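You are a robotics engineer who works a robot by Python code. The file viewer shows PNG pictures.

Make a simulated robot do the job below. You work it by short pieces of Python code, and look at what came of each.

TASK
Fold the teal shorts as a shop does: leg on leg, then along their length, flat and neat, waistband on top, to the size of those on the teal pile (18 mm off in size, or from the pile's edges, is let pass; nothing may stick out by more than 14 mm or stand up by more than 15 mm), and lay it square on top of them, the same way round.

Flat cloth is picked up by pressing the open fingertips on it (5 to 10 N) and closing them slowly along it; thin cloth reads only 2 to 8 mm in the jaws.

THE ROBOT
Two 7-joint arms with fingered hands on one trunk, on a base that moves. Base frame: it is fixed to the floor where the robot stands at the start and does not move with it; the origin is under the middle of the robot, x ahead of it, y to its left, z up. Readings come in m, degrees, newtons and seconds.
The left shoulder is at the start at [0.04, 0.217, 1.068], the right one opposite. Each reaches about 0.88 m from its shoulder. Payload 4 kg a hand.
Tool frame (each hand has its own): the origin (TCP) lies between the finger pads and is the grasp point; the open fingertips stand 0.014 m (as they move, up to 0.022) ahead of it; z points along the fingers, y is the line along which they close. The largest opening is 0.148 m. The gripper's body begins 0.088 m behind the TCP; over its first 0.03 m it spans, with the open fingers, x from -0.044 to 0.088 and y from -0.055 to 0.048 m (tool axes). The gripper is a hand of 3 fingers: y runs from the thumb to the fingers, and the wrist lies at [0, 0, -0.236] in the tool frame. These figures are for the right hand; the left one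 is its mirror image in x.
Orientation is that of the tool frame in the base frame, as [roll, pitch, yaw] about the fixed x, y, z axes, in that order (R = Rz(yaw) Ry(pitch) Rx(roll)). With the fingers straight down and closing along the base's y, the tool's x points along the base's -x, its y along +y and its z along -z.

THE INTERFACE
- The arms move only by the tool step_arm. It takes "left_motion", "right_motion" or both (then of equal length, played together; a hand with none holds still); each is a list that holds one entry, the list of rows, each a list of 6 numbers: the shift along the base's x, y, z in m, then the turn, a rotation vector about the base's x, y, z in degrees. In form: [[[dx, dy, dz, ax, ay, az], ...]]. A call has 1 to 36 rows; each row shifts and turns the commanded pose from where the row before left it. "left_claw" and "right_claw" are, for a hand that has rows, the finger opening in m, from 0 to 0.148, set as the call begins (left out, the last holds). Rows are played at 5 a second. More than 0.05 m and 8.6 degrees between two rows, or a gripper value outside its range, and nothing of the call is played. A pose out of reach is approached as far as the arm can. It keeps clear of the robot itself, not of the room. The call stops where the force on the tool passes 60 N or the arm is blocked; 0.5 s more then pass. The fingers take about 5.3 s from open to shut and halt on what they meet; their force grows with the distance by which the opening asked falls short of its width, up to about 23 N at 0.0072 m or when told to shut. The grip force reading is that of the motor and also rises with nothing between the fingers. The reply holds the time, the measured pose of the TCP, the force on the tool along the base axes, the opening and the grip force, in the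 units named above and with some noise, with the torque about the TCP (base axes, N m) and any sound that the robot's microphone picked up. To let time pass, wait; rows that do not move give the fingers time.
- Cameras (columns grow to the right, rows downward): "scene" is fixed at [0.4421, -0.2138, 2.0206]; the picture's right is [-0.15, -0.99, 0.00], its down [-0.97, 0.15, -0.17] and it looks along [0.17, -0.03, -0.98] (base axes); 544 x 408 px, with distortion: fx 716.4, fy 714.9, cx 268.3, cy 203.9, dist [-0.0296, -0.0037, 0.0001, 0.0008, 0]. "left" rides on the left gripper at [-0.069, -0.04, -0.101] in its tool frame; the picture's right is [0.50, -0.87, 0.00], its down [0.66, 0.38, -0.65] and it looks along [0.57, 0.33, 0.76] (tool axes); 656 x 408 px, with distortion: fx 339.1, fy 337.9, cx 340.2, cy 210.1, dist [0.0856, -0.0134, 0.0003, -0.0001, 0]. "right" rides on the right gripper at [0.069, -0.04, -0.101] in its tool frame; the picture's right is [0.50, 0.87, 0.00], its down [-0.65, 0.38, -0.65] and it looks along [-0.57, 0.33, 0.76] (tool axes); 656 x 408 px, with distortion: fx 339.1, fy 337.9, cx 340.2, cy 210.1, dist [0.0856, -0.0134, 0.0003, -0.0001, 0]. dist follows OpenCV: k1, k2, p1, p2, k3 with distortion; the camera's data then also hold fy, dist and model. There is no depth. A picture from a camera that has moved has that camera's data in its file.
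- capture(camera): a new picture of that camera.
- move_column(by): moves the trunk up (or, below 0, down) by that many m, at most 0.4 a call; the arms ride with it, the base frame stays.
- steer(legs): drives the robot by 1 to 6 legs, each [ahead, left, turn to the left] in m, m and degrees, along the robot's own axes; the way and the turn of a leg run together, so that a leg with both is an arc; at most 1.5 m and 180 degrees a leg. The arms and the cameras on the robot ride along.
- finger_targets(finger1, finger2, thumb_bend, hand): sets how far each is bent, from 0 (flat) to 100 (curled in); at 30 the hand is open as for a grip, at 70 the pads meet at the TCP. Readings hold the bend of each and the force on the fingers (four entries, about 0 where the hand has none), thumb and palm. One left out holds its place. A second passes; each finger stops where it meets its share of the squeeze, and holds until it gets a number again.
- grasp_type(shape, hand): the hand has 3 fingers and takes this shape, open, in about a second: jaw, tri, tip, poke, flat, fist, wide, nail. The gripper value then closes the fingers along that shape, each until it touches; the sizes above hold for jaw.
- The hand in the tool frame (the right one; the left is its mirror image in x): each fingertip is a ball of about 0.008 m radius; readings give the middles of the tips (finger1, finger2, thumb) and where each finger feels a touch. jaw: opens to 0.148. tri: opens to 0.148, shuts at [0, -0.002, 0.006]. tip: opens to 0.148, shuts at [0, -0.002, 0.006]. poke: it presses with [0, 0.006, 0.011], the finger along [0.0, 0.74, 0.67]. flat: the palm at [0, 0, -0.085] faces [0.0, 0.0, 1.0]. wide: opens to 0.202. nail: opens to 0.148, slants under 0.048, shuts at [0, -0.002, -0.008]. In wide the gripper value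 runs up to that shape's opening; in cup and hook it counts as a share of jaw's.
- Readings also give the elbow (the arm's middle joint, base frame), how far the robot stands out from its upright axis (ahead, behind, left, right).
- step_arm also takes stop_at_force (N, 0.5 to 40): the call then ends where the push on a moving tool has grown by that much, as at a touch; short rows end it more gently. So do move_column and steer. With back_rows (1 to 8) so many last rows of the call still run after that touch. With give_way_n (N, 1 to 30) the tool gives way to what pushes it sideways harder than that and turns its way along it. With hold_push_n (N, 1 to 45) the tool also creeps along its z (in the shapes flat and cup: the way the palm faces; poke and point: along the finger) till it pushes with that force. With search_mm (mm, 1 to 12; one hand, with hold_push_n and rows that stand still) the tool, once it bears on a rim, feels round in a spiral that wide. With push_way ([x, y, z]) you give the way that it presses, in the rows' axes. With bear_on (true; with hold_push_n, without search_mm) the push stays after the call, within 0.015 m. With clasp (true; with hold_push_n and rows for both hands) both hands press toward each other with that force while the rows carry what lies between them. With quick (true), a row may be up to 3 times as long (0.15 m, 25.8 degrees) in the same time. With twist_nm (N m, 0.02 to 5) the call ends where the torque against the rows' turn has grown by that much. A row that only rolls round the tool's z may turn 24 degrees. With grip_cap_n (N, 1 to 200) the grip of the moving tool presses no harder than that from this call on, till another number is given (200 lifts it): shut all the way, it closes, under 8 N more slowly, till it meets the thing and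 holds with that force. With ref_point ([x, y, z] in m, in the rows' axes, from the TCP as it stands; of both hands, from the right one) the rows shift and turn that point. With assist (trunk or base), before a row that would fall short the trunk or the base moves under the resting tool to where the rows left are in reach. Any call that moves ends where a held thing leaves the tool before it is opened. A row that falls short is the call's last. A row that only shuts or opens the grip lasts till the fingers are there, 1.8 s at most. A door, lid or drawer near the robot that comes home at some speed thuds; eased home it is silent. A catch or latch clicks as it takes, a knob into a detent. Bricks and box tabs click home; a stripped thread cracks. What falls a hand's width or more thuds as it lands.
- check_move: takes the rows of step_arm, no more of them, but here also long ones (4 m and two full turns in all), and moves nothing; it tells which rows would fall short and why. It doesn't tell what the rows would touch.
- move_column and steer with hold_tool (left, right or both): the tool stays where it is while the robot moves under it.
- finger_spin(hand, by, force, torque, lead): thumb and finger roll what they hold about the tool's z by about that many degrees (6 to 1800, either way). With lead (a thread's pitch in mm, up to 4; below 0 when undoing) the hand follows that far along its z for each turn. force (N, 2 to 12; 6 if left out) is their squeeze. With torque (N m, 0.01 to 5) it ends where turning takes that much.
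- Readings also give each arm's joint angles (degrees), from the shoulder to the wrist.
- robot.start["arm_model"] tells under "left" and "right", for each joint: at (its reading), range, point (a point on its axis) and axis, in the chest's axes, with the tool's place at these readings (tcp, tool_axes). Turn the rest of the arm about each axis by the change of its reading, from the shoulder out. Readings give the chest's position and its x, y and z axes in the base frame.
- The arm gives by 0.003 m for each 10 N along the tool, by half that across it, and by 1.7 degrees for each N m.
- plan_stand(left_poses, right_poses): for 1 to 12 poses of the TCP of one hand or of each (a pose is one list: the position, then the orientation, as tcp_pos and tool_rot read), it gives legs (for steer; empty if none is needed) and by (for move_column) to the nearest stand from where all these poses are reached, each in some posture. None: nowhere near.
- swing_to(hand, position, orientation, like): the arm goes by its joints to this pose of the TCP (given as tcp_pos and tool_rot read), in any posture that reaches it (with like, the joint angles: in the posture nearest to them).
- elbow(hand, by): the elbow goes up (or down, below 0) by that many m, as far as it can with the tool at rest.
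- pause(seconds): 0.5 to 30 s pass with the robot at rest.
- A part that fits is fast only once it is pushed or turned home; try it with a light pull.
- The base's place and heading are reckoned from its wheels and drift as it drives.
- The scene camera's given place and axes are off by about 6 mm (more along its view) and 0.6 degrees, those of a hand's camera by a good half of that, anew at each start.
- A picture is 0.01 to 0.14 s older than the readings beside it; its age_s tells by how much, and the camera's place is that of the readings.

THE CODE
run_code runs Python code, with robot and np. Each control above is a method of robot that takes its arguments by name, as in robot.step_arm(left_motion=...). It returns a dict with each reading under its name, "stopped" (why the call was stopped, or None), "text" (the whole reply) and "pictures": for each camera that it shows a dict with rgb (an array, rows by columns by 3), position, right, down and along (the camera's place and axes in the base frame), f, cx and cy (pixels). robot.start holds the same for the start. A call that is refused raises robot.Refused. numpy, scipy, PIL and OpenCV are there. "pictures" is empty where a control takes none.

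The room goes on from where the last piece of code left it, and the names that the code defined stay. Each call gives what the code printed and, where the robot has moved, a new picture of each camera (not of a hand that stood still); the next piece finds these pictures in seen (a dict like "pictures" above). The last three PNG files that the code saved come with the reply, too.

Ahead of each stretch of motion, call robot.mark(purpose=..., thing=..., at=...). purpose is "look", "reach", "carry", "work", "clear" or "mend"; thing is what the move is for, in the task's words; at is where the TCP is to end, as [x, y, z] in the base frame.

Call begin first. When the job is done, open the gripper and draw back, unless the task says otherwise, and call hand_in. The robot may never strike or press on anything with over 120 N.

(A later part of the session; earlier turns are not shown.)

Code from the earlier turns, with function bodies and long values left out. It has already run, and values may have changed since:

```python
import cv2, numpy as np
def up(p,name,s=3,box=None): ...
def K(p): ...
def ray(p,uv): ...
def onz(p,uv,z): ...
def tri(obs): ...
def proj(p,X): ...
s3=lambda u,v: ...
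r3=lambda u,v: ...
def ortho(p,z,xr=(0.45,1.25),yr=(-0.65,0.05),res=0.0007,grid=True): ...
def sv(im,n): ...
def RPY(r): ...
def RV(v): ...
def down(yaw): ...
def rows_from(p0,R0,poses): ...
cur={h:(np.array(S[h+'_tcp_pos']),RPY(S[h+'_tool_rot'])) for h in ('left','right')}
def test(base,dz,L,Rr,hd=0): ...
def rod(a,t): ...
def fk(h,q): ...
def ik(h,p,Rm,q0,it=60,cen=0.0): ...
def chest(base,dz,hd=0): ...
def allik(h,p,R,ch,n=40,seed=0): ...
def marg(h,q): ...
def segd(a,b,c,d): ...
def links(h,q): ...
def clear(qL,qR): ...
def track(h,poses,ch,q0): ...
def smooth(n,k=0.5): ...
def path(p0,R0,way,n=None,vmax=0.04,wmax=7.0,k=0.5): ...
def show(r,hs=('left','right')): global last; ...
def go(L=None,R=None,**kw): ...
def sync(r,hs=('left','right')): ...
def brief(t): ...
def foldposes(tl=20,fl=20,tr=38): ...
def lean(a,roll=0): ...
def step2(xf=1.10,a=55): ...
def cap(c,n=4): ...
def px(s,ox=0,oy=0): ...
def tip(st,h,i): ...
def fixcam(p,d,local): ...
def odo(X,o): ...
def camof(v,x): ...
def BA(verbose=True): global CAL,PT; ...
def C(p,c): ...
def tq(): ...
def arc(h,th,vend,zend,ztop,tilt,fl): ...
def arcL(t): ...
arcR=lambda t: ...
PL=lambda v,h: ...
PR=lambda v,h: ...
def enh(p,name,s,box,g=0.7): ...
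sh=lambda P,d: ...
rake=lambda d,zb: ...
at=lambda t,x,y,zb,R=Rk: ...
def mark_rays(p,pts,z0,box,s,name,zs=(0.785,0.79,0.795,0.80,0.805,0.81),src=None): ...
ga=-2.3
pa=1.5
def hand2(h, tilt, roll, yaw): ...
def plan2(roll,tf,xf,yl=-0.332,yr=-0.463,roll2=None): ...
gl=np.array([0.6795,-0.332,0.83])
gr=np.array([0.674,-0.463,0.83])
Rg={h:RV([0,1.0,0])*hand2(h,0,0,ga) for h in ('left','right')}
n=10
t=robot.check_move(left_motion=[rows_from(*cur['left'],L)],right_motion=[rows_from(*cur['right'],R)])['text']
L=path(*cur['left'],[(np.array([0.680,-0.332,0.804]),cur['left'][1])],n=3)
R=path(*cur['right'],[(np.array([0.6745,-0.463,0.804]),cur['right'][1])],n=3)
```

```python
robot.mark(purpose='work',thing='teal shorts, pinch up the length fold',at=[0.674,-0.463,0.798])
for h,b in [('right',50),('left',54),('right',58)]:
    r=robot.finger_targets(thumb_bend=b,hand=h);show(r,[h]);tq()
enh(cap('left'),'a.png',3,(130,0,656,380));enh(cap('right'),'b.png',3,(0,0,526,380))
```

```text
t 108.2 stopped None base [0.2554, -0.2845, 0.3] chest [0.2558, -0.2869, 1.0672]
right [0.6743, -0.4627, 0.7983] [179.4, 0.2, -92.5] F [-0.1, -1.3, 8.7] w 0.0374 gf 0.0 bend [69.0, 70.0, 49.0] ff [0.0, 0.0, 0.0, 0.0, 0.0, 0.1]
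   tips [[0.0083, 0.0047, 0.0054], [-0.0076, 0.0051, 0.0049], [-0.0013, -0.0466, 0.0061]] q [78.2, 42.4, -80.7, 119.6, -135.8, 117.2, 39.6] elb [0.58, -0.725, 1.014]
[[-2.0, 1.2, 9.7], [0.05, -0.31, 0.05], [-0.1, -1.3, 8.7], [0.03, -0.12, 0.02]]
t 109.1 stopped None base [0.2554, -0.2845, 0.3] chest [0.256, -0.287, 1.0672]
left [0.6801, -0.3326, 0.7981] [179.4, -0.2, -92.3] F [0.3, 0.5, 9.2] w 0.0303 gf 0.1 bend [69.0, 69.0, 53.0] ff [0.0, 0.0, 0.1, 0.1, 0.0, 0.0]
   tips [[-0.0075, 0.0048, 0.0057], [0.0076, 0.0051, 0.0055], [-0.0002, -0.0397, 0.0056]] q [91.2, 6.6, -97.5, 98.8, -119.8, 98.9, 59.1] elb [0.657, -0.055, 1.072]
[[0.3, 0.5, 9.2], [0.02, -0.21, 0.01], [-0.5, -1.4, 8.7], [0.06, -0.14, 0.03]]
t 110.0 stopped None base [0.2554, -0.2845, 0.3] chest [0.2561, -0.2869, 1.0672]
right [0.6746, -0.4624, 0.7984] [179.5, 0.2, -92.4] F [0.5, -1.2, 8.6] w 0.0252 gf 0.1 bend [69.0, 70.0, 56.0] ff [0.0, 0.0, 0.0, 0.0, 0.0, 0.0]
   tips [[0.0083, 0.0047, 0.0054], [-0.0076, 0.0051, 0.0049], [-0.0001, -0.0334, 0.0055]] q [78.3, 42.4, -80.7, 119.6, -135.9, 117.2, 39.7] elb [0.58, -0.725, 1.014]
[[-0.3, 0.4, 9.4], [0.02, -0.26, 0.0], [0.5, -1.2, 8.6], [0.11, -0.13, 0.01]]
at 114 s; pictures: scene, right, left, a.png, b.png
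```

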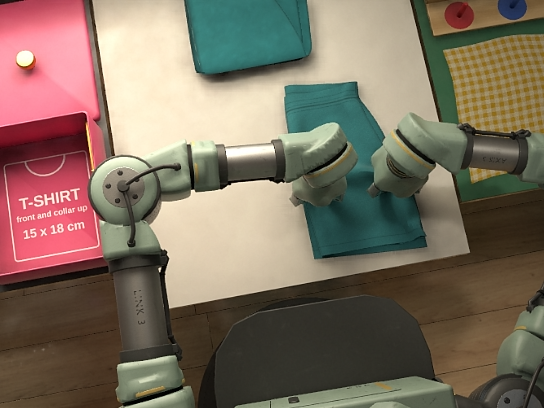

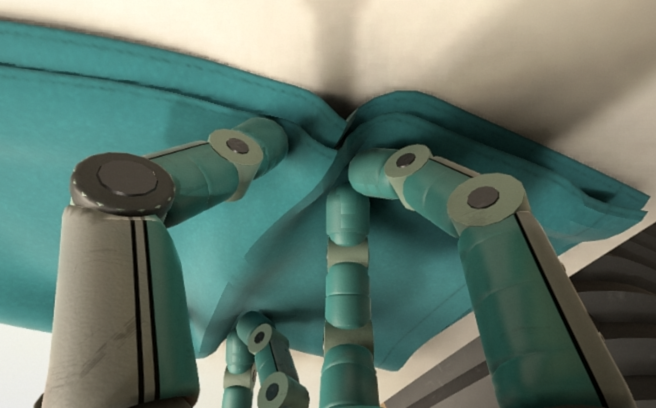

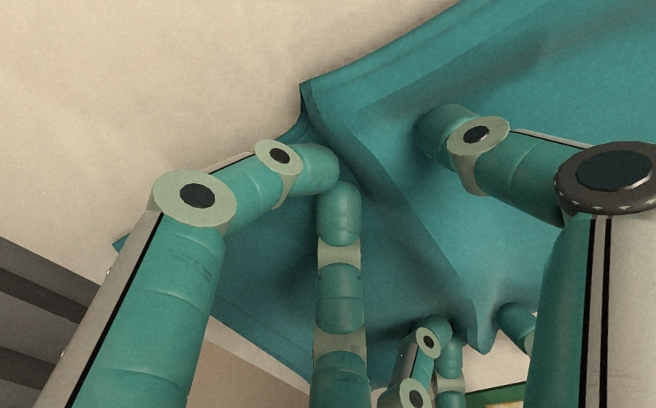

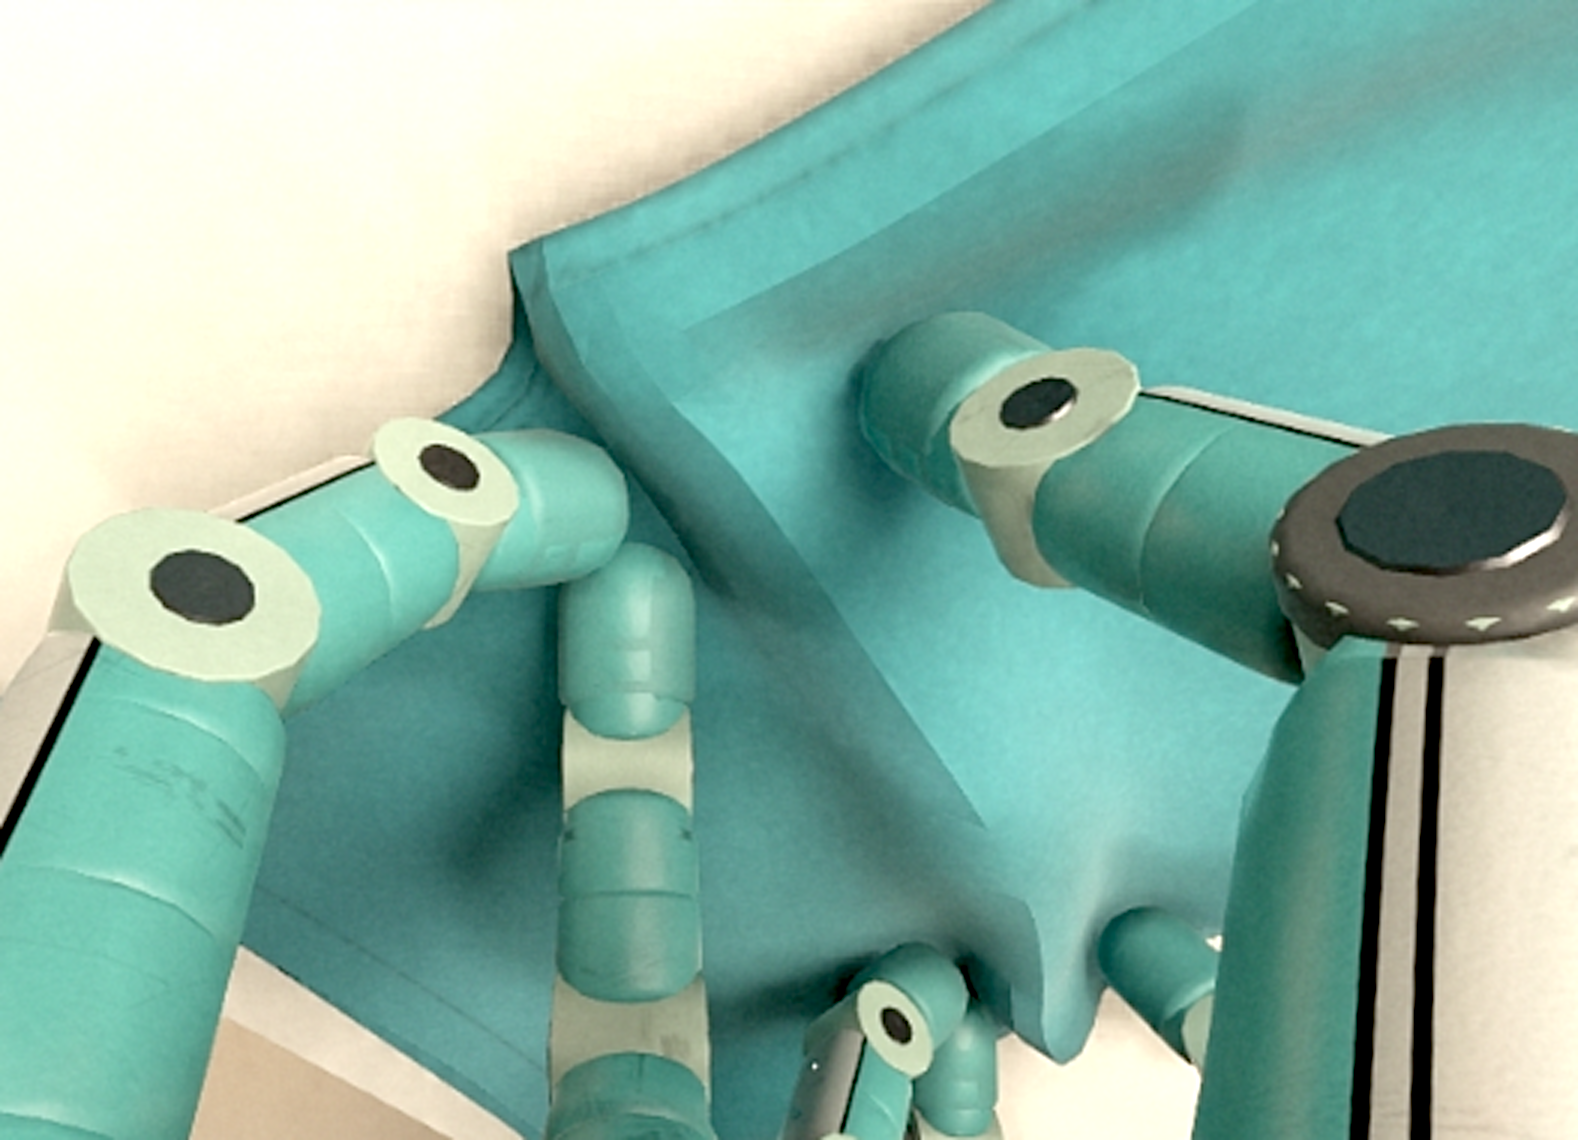

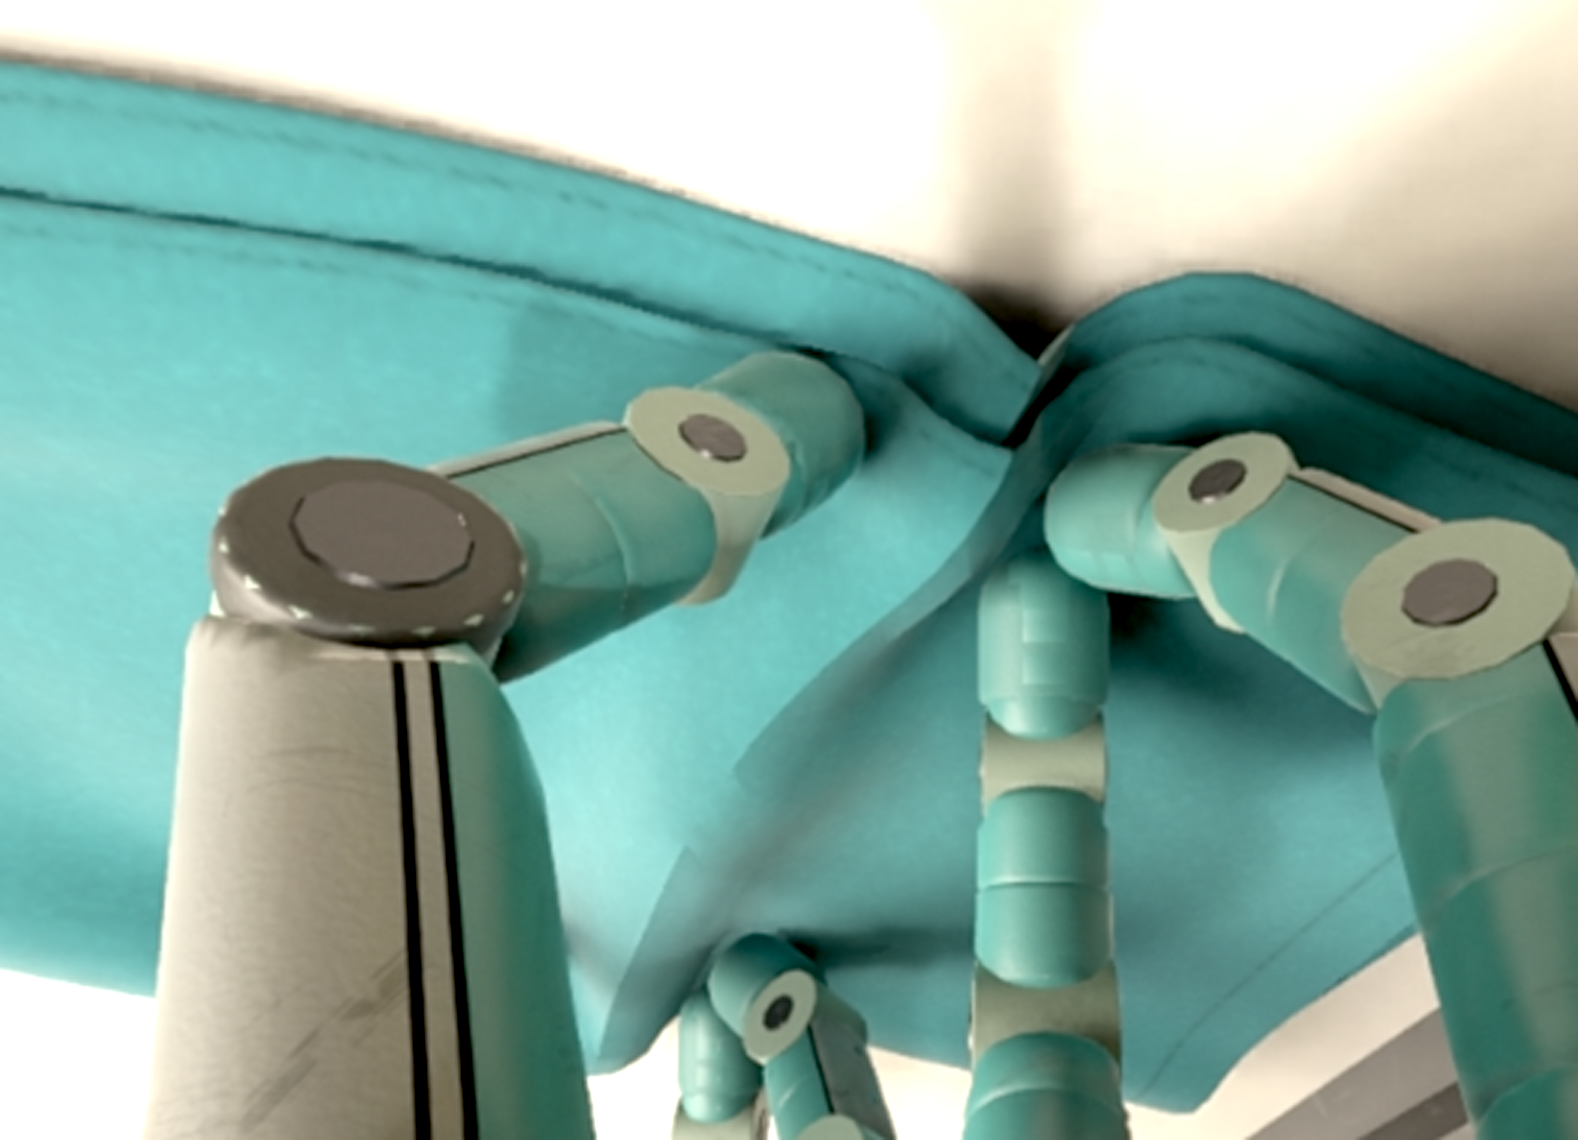

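```python
for h,b in [('left',62),('right',68),('left',68)]:
    r=robot.finger_targets(thumb_bend=b,hand=h);show(r,[h]);tq()
show(r,['right'])
enh(cap('left',2),'a.png',3,(130,0,656,380));enh(cap('right',2),'b.png',3,(0,0,526,380))
```

```text
t 115.2 stopped None base [0.2554, -0.2845, 0.3] chest [0.2562, -0.2869, 1.0672]
left [0.6808, -0.3327, 0.7986] [179.5, -0.3, -92.3] F [1.7, 0.1, 9.9] w 0.0178 gf 0.1 bend [69.0, 69.0, 61.0] ff [0.0, 0.1, 0.0, 0.1, 0.0, 0.0]
   tips [[-0.0081, 0.0061, 0.0063], [0.0081, 0.006, 0.0059], [-0.0008, -0.026, 0.007]] q [91.3, 6.6, -97.4, 98.8, -119.9, 98.9, 59.1] elb [0.657, -0.054, 1.072]
[[1.7, 0.1, 9.9], [0.01, -0.24, 0.01], [0.3, -0.9, 8.4], [0.1, -0.12, 0.03]]
t 116.4 stopped None base [0.2554, -0.2845, 0.3] chest [0.2563, -0.2867, 1.0672]
right [0.6756, -0.462, 0.7996] [179.7, 0.3, -92.4] F [2.4, 0.2, 11.0] w 0.01 gf 0.2 bend [69.0, 69.0, 67.0] ff [0.1, 0.0, 0.1, 0.1, 0.0, 0.1]
   tips [[0.0079, 0.0063, 0.0065], [-0.0079, 0.0062, 0.0058], [0.0002, -0.0169, 0.0082]] q [78.4, 42.4, -80.6, 119.7, -135.9, 117.2, 39.8] elb [0.58, -0.725, 1.014]
[[1.1, -0.2, 9.8], [0.0, -0.25, 0.01], [2.4, 0.2, 11.0], [0.04, -0.11, 0.0]]
t 117.7 stopped None base [0.2554, -0.2845, 0.3] chest [0.2564, -0.2868, 1.0672]
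left [0.6816, -0.333, 0.7994] [179.7, -0.4, -92.3] F [2.9, -0.3, 11.3] w 0.0107 gf 0.0 bend [69.0, 69.0, 66.0] ff [0.0, 0.0, 0.1, 0.0, 0.1, 0.1]
   tips [[-0.0079, 0.0065, 0.0056], [0.0083, 0.0076, 0.0056], [0.0006, -0.0184, 0.008]] q [91.3, 6.7, -97.4, 98.8, -119.9, 98.8, 59.1] elb [0.657, -0.054, 1.073]
[[2.9, -0.3, 11.3], [-0.04, -0.29, 0.0], [1.6, 0.2, 10.7], [0.05, -0.18, 0.01]]
t 117.7 stopped None base [0.2554, -0.2845, 0.3] chest [0.2564, -0.2868, 1.0672]
right [0.6755, -0.462, 0.7996] [179.6, 0.3, -92.5] F [1.6, 0.2, 10.7] w 0.0096 gf 0.0 bend [69.0, 69.0, 67.0] ff [0.1, 0.1, 0.0, 0.0, 0.1, 0.1]
   tips [[0.0079, 0.0063, 0.0065], [-0.0079, 0.0062, 0.0058], [0.0002, -0.0169, 0.0082]] q [78.4, 42.4, -80.6, 119.6, -135.8, 117.2, 39.7] elb [0.58, -0.725, 1.014]
at 121 s; pictures: scene, right, left, a.png, b.png
```

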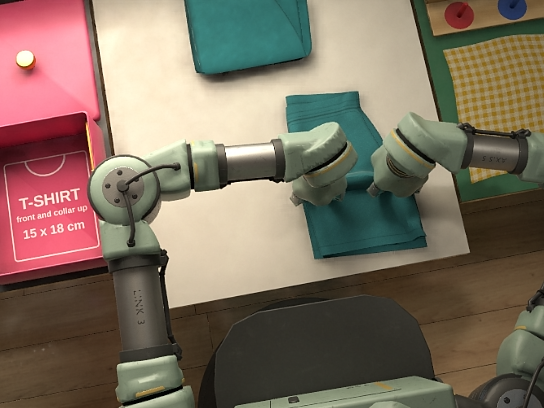

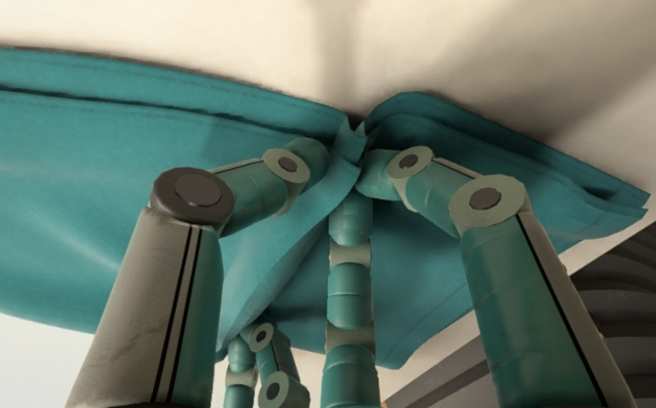

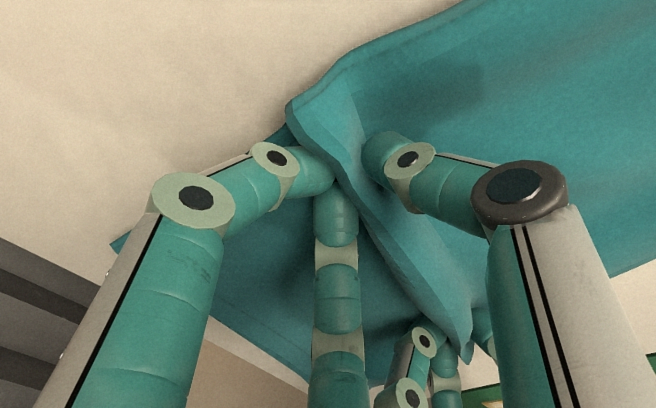

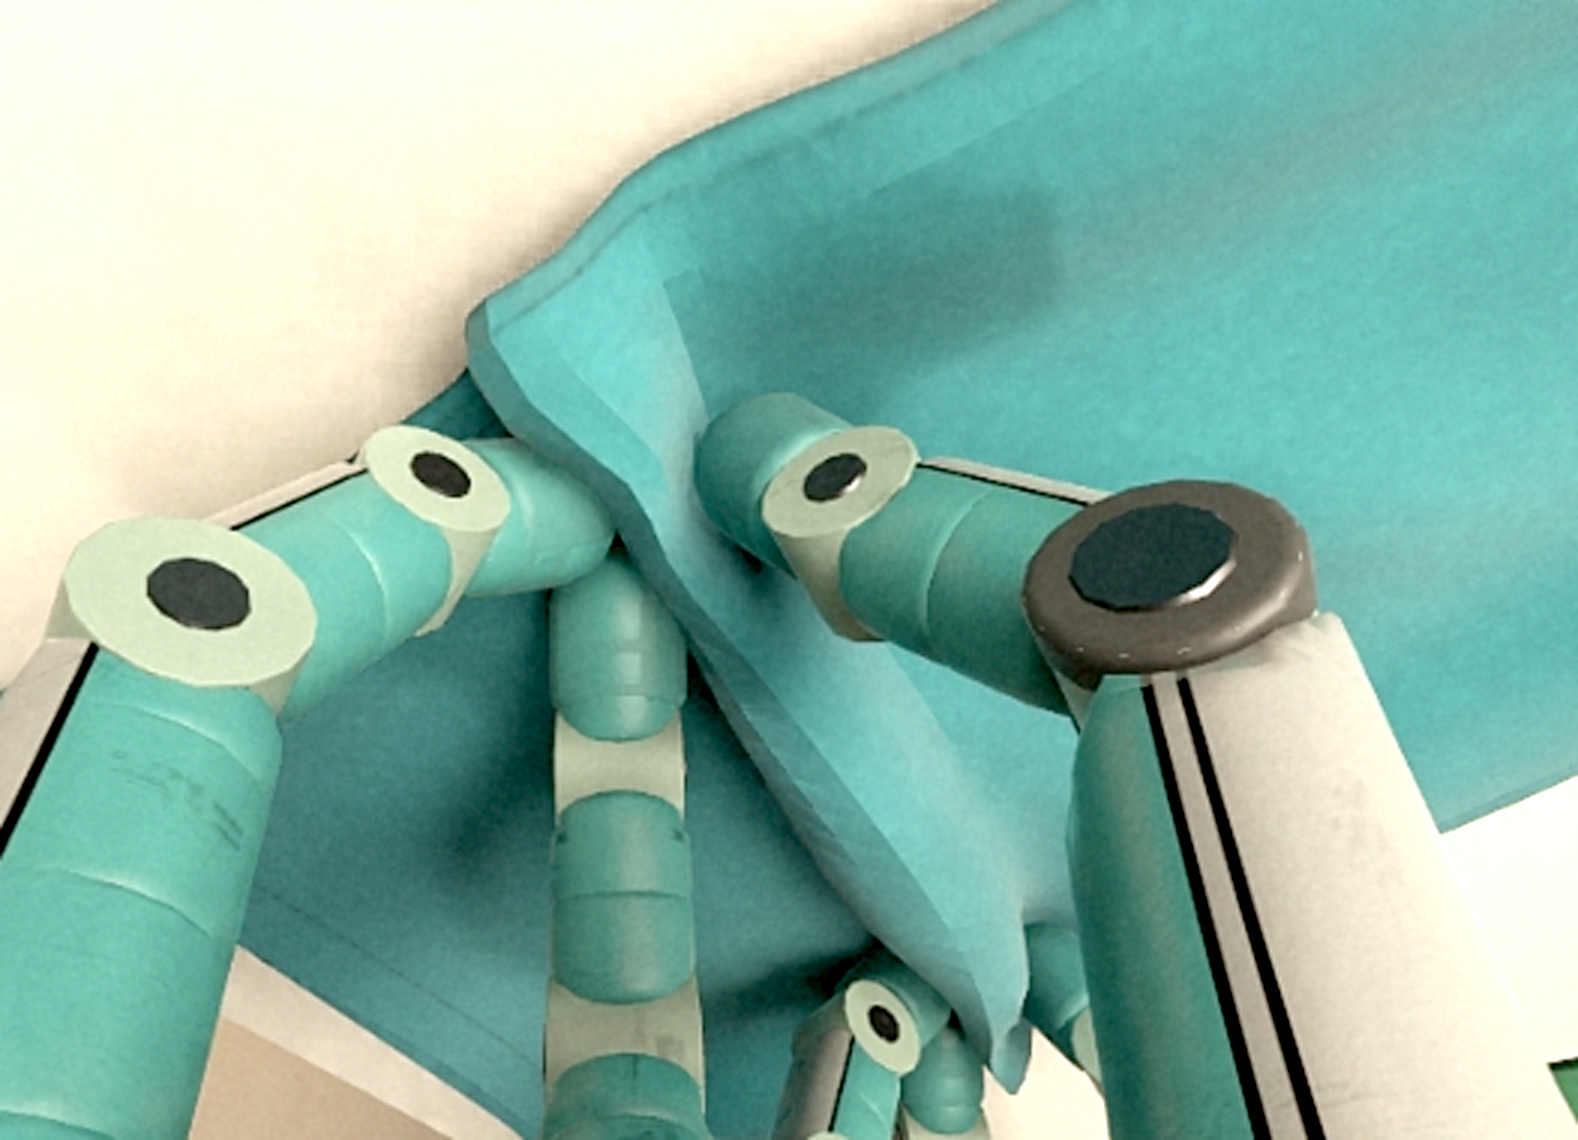

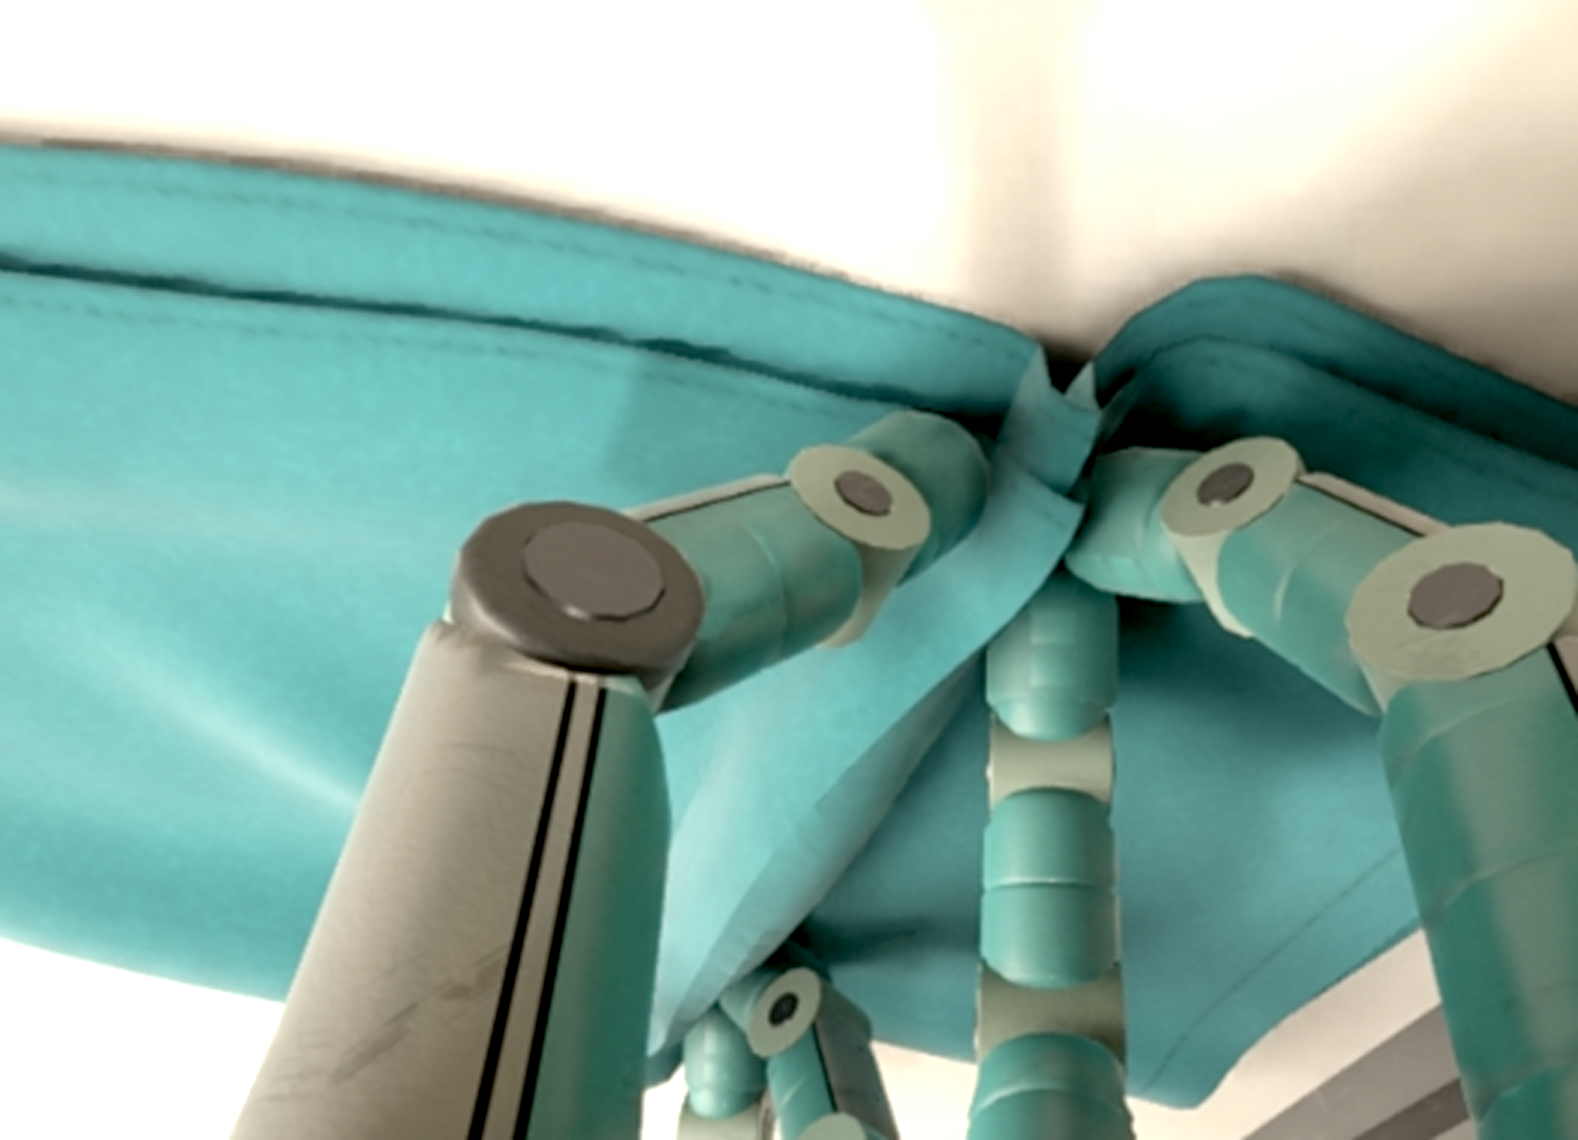

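```python
print(cur['left'][0],cur['left'][1].as_euler('xyz',degrees=True),cur['right'][0],cur['right'][1].as_euler('xyz',degrees=True))
print(last['text'])
ps=cap('scene',3); pl=cap('left',3); pr=cap('right',3)
from PIL import Image
Image.fromarray(np.asarray(ps['rgb']).astype(np.uint8)).resize((1088,816),Image.LANCZOS).save('a.png')
Image.fromarray(np.asarray(pl['rgb']).astype(np.uint8)).resize((1312,816),Image.LANCZOS).save('b.png')
Image.fromarray(np.asarray(pr['rgb']).astype(np.uint8)).resize((1312,816),Image.LANCZOS).save('c.png')
```

```text
[ 0.6793 -0.3322  0.7979] [179.2  -0.2 -92.2] [ 0.6739 -0.463   0.7982] [179.3   0.2 -92.4]
time_s: 117.7
left_tcp_pos: [0.6816, -0.333, 0.7994]
left_tool_rot: [179.7, -0.4, -92.3]
left_force: [2.9, -0.3, 11.3]
left_mean force: [2.36, -0.06, 10.88]
left_wrist_torque: [-0.04, -0.29, 0.0]
left_grip_width: 0.0107
left_finger_force: 0.0
left_shape: fingers
left_bend: [69.0, 69.0, 66.0]
left_finger forces: [0.0, 0.0, 0.1, 0.0, 0.1, 0.1]
left_fingertips: [[-0.0079, 0.0065, 0.0056], [0.0083, 0.0076, 0.0056], [0.0006, -0.0184, 0.008]]
left_joint angles: [91.3, 6.7, -97.4, 98.8, -119.9, 98.8, 59.1]
left_elbow: [0.657, -0.054, 1.073]
right_tcp_pos: [0.6755, -0.462, 0.7996]
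right_tool_rot: [179.6, 0.3, -92.5]
right_force: [1.6, 0.2, 10.7]
right_mean force: [1.96, 0.21, 10.68]
right_wrist_torque: [0.05, -0.18, 0.01]
right_grip_width: 0.0096
right_finger_force: 0.0
right_shape: fingers
right_bend: [69.0, 69.0, 67.0]
right_finger forces: [0.1, 0.1, 0.0, 0.0, 0.1, 0.1]
right_fingertips: [[0.0079, 0.0063, 0.0065], [-0.0079, 0.0062, 0.0058], [0.0002, -0.0169, 0.0082]]
right_joint angles: [78.4, 42.4, -80.6, 119.6, -135.8, 117.2, 39.7]
right_elbow: [0.58, -0.725, 1.014]
trunk travel left (down, up): [-0.237, 0.269]
robot x, y, heading: [0.2554, -0.2845, 0.3]
stands out: [0.49, 0.28, 0.29, 0.51]
chest position: [0.2564, -0.2868, 1.0672]
chest axes: [[1.0, 0.0058, -0.0035], [-0.0058, 1.0, 0.0007], [0.0035, -0.0007, 1.0]]
at 121 s; pictures: a.png, b.png, c.png
```

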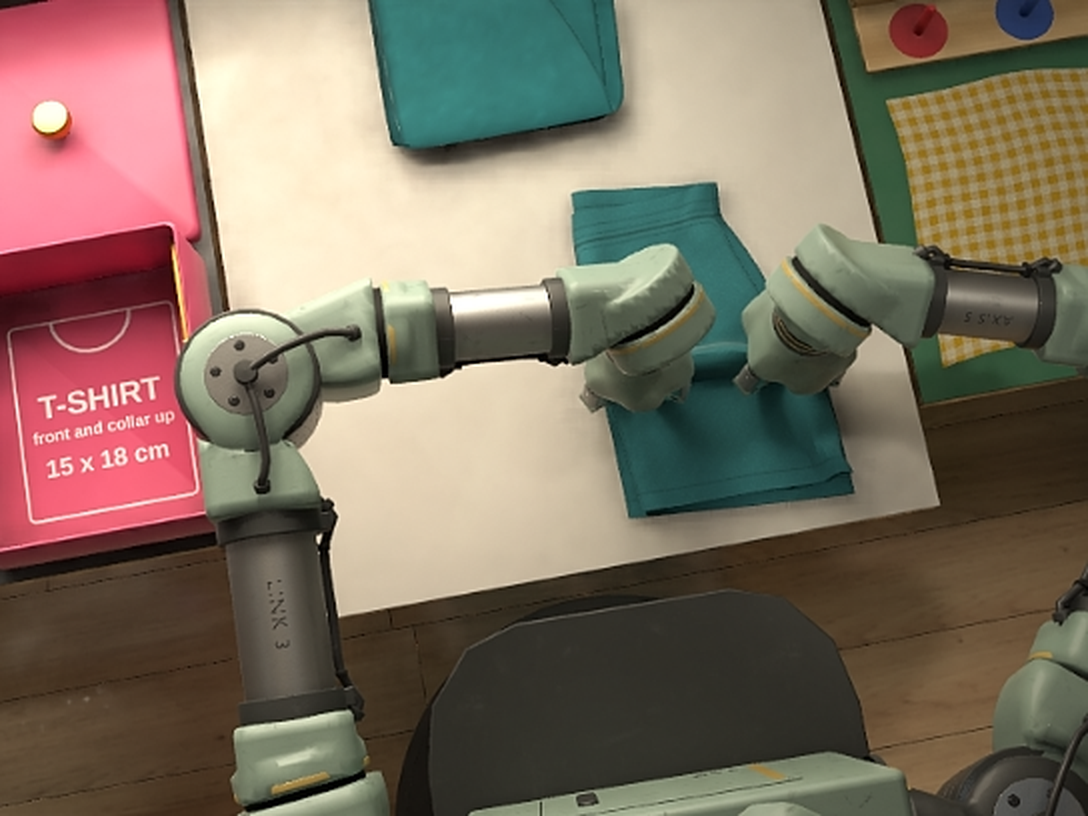

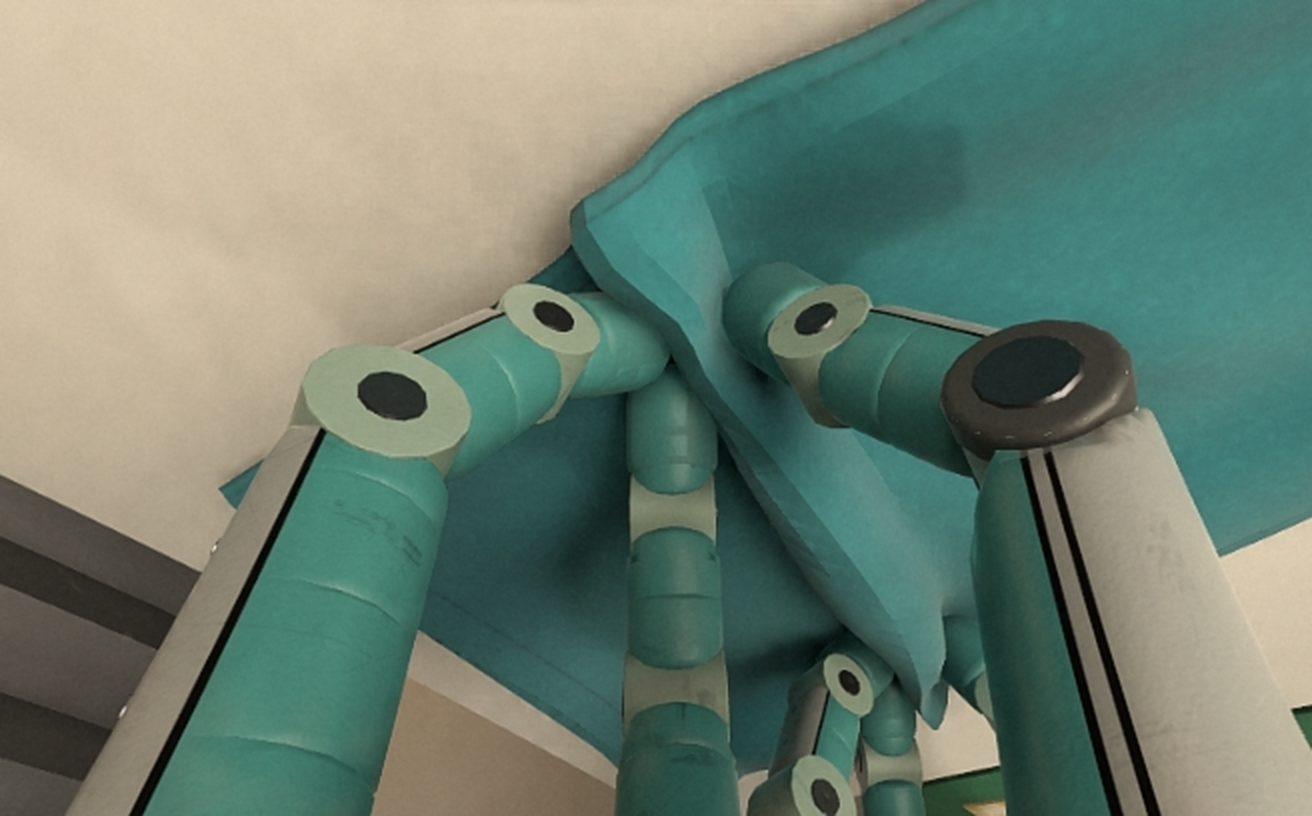

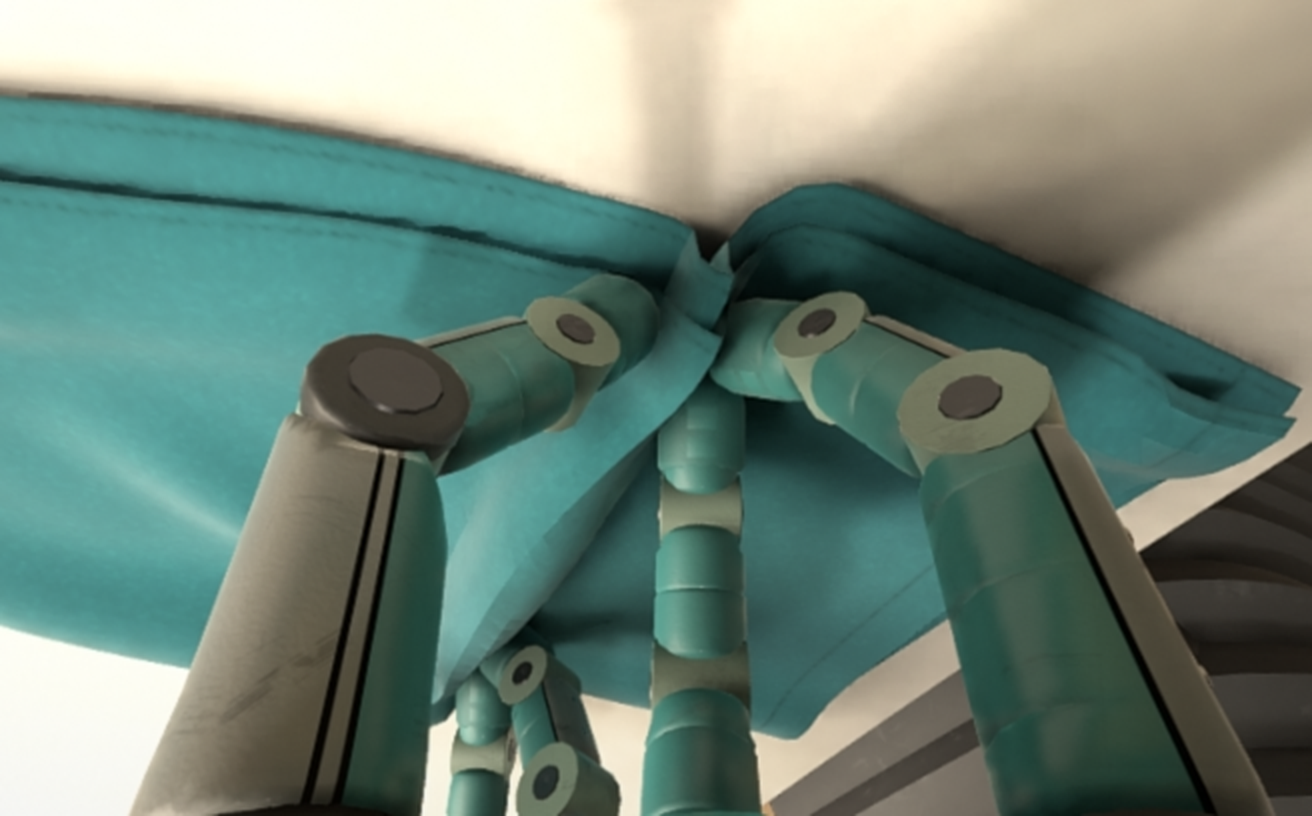

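```python
robot.mark(purpose='carry',thing='teal shorts',at=[0.94,-0.189,0.82])
pL=np.array([0.6816,-0.333,0.7994]);pR=np.array([0.6755,-0.462,0.7996])
cur['left']=(pL-[0,0,0.0035],RPY([179.7,-0.4,-92.3]));cur['right']=(pR-[0,0,0.0035],RPY([179.6,0.3,-92.5]))
zs=[0.803,0.812,0.825,0.841,0.857,0.869,0.875]
L=[(np.array([pL[0],pL[1],z]),cur['left'][1]) for z in zs]
R=[(np.array([pR[0],pR[1],z]),cur['right'][1]) for z in zs]
r=go(L,R);tq()
ps=cap('scene',3); pl=cap('left',3); pr=cap('right',3)
up(ps,'a.png',2);up(pl,'b.png',2);up(pr,'c.png',2)
```

```text
t 122.4 stopped None base [0.2554, -0.2845, 0.3] chest [0.2575, -0.2872, 1.0671]
left [0.6801, -0.3323, 0.8732] [178.9, -0.1, -92.3] F [0.0, 0.4, -1.0] w 0.0081 gf 0.0 bend [68.0, 68.0, 67.0] ff [0.0, 0.0, 0.0, 0.0, 0.1, 0.0]
   tips [[-0.0079, 0.0065, 0.0056], [0.0083, 0.0076, 0.0056], [0.0006, -0.0149, 0.0071]] q [99.1, 6.9, -93.3, 98.5, -113.4, 104.4, 55.6] elb [0.653, -0.053, 1.124]
right [0.674, -0.4627, 0.8734] [179.1, 0.2, -92.4] F [0.4, 0.2, -0.8] w 0.0092 gf 0.0 bend [69.0, 69.0, 67.0] ff [0.0, 0.0, 0.1, 0.0, 0.0, 0.0]
   tips [[0.0079, 0.0064, 0.0063], [-0.0083, 0.0072, 0.0061], [0.0001, -0.0164, 0.0082]] q [87.7, 42.0, -78.1, 119.5, -129.0, 124.2, 37.1] elb [0.586, -0.723, 1.063]
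[[0.0, 0.4, -1.0], [-0.1, 0.01, -0.02], [0.4, 0.2, -0.8], [0.02, 0.07, -0.02]]
at 122 s; pictures: scene, right, left, a.png, b.png, c.png
```

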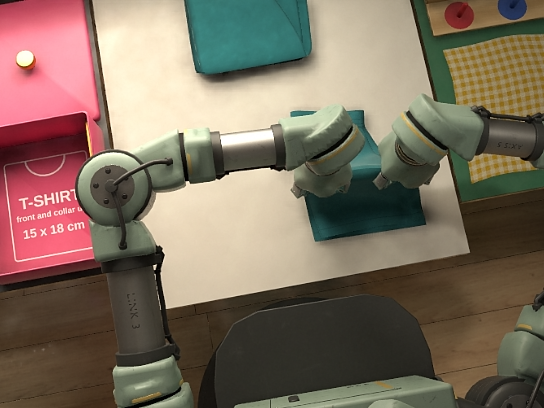

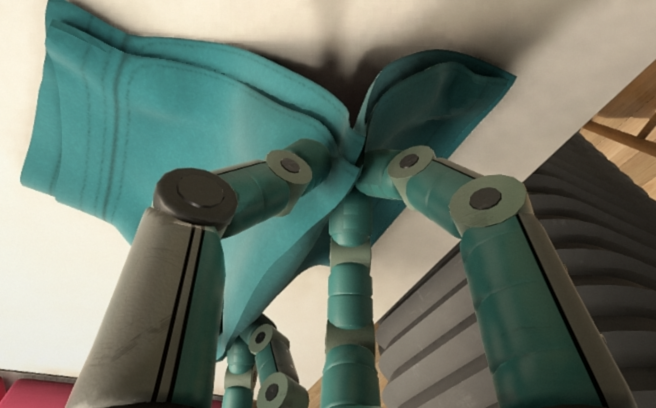

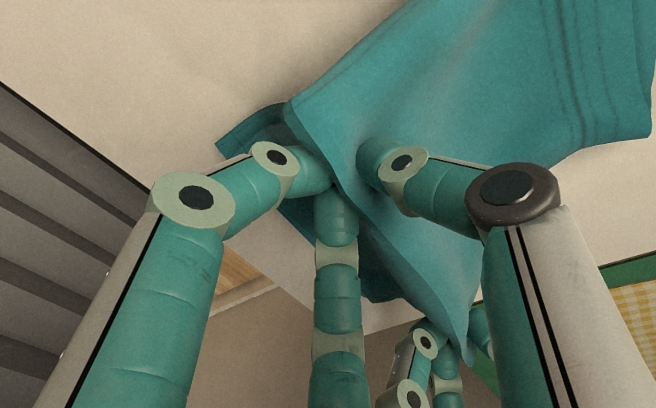

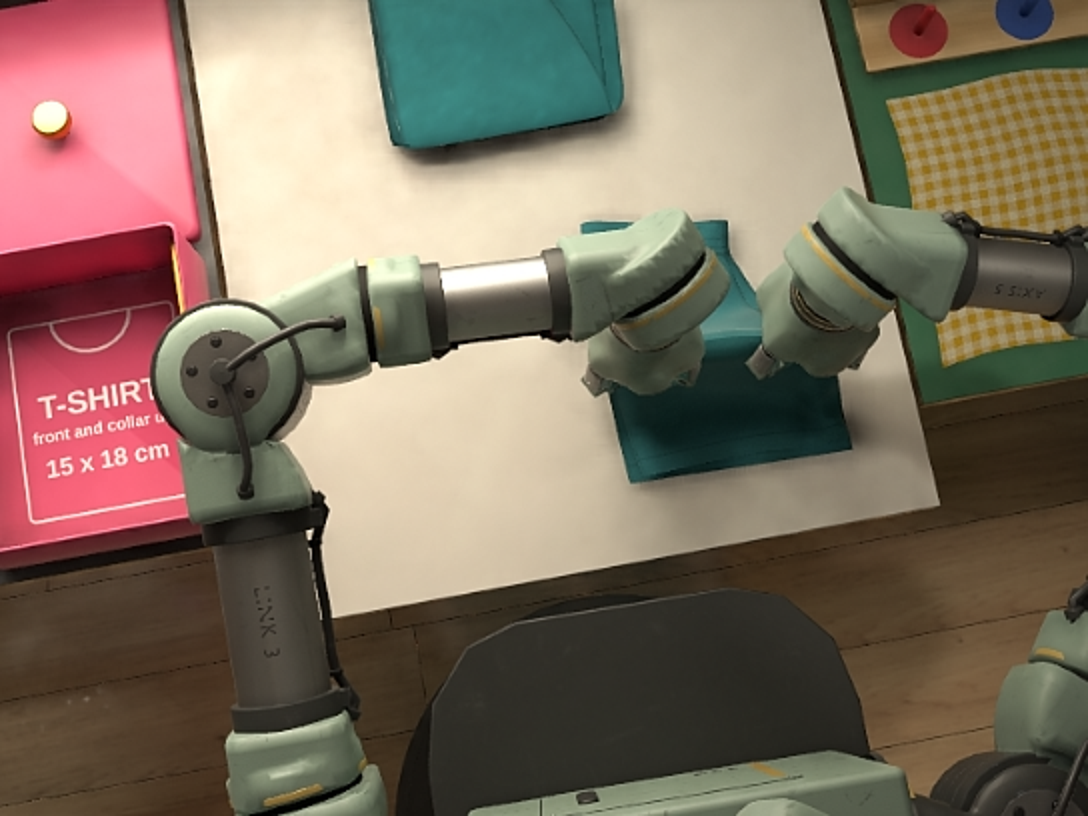

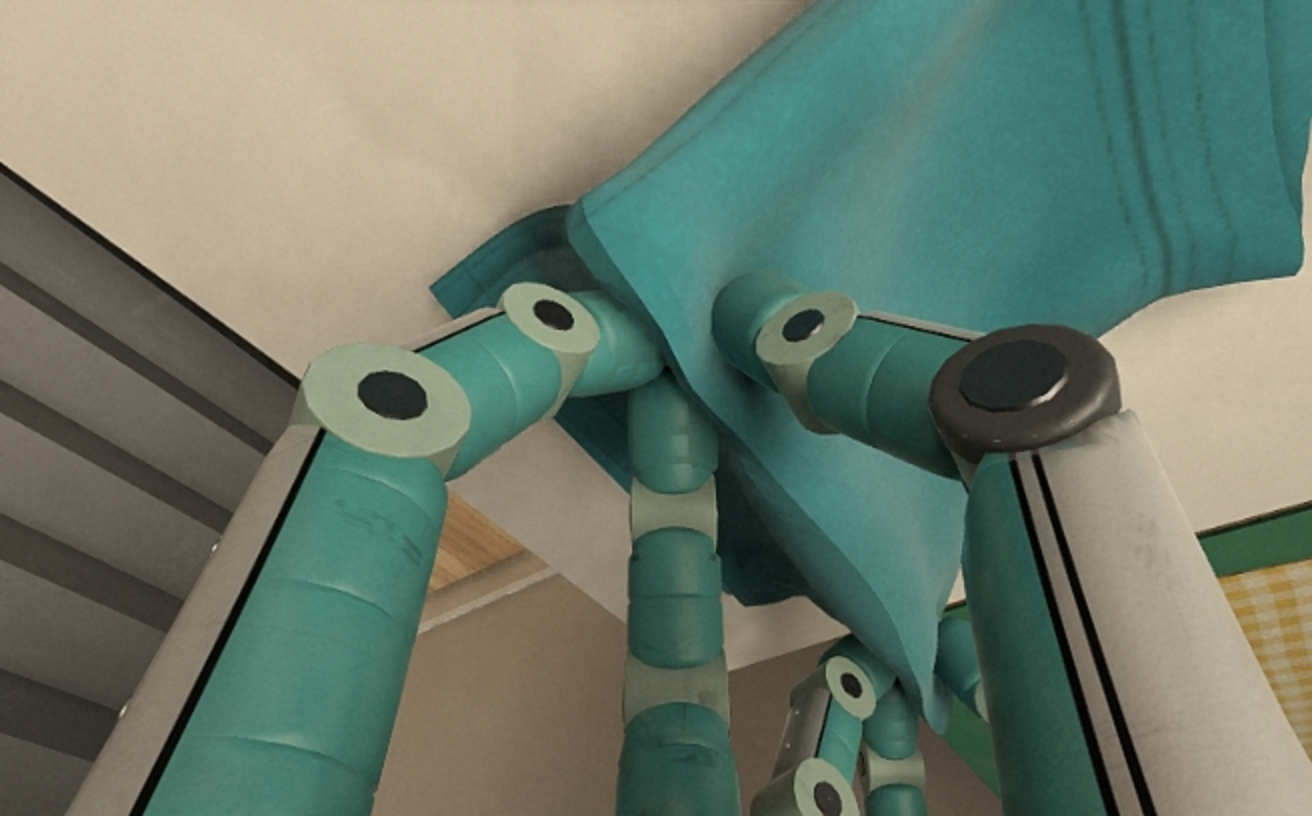

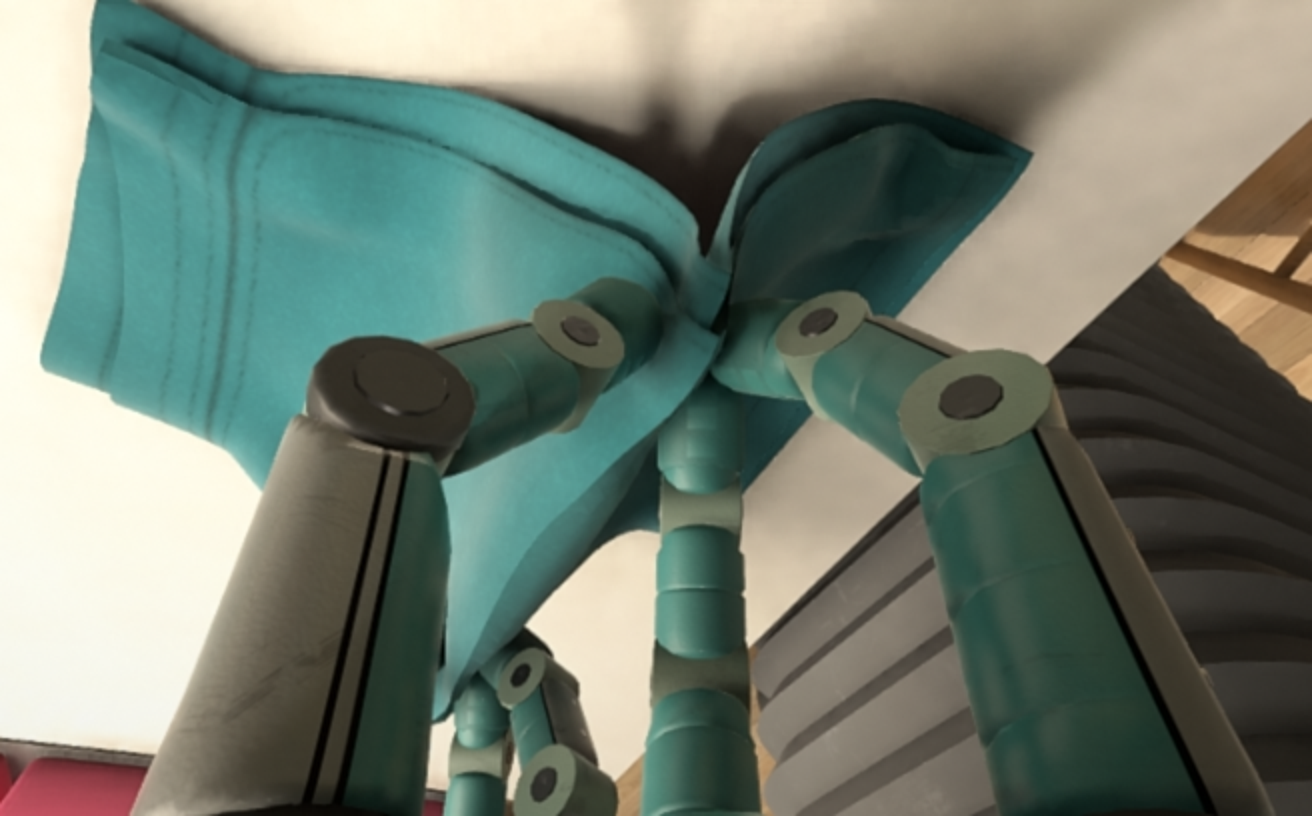

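```python
def pair(xm,ym,z,ang,tilt,sp=0.1305,roll=0):
    # xm,ym: left TCP; right is sp along -y rotated by ang
    a=np.radians(ang)
    pl=np.array([xm,ym,z]);pr=pl+sp*np.array([np.sin(a),-np.cos(a),0])
    return (pl,hand2('left',tilt,roll,ang)),(pr,hand2('right',tilt,roll,ang))
print(cur['left'][0],cur['right'][0],np.linalg.norm(cur['left'][0]-cur['right'][0]), np.degrees(np.arctan2(cur['right'][0][0]-cur['left'][0][0],cur['left'][0][1]-cur['right'][0][1])))
W=[pair(0.686,-0.333,0.965,-2.5,0,0.129),pair(0.76,-0.295,1.015,-1.5,12,0.129),pair(0.90,-0.222,1.02,0.5,35,0.129),pair(1.04,-0.189,1.01,1.5,55,0.129)]
n=22
L=path(*cur['left'],[w[0] for w in W],n=n);R=path(*cur['right'],[w[1] for w in W],n=n)
rl=rows_from(*cur['left'],L);rr=rows_from(*cur['right'],R)
print(np.abs(np.array(rl)).max(0),np.linalg.norm(np.array(rl)[:,:3],axis=1).max())
print([round(float(np.linalg.norm(a[0]-b[0])),4) for a,b in zip(L,R)])
c=robot.check_move(left_motion=[rl],right_motion=[rr]);print(brief(c['text']))
```

```text
[ 0.6816 -0.333   0.875 ] [ 0.6755 -0.462   0.875 ] 0.12914414427297896 -2.7073186180552447
[0.0252 0.0143 0.019  0.1126 4.0413 0.3467] 0.0313129244114348
[0.1291, 0.1291, 0.1291, 0.1291, 0.129, 0.1285, 0.1283, 0.1283, 0.1284, 0.1285, 0.1286, 0.1287, 0.1289, 0.129, 0.129, 0.1291, 0.1291, 0.1291, 0.1291, 0.1291, 0.129, 0.129]
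every row is in reach
at 122 s; pictures: scene
```

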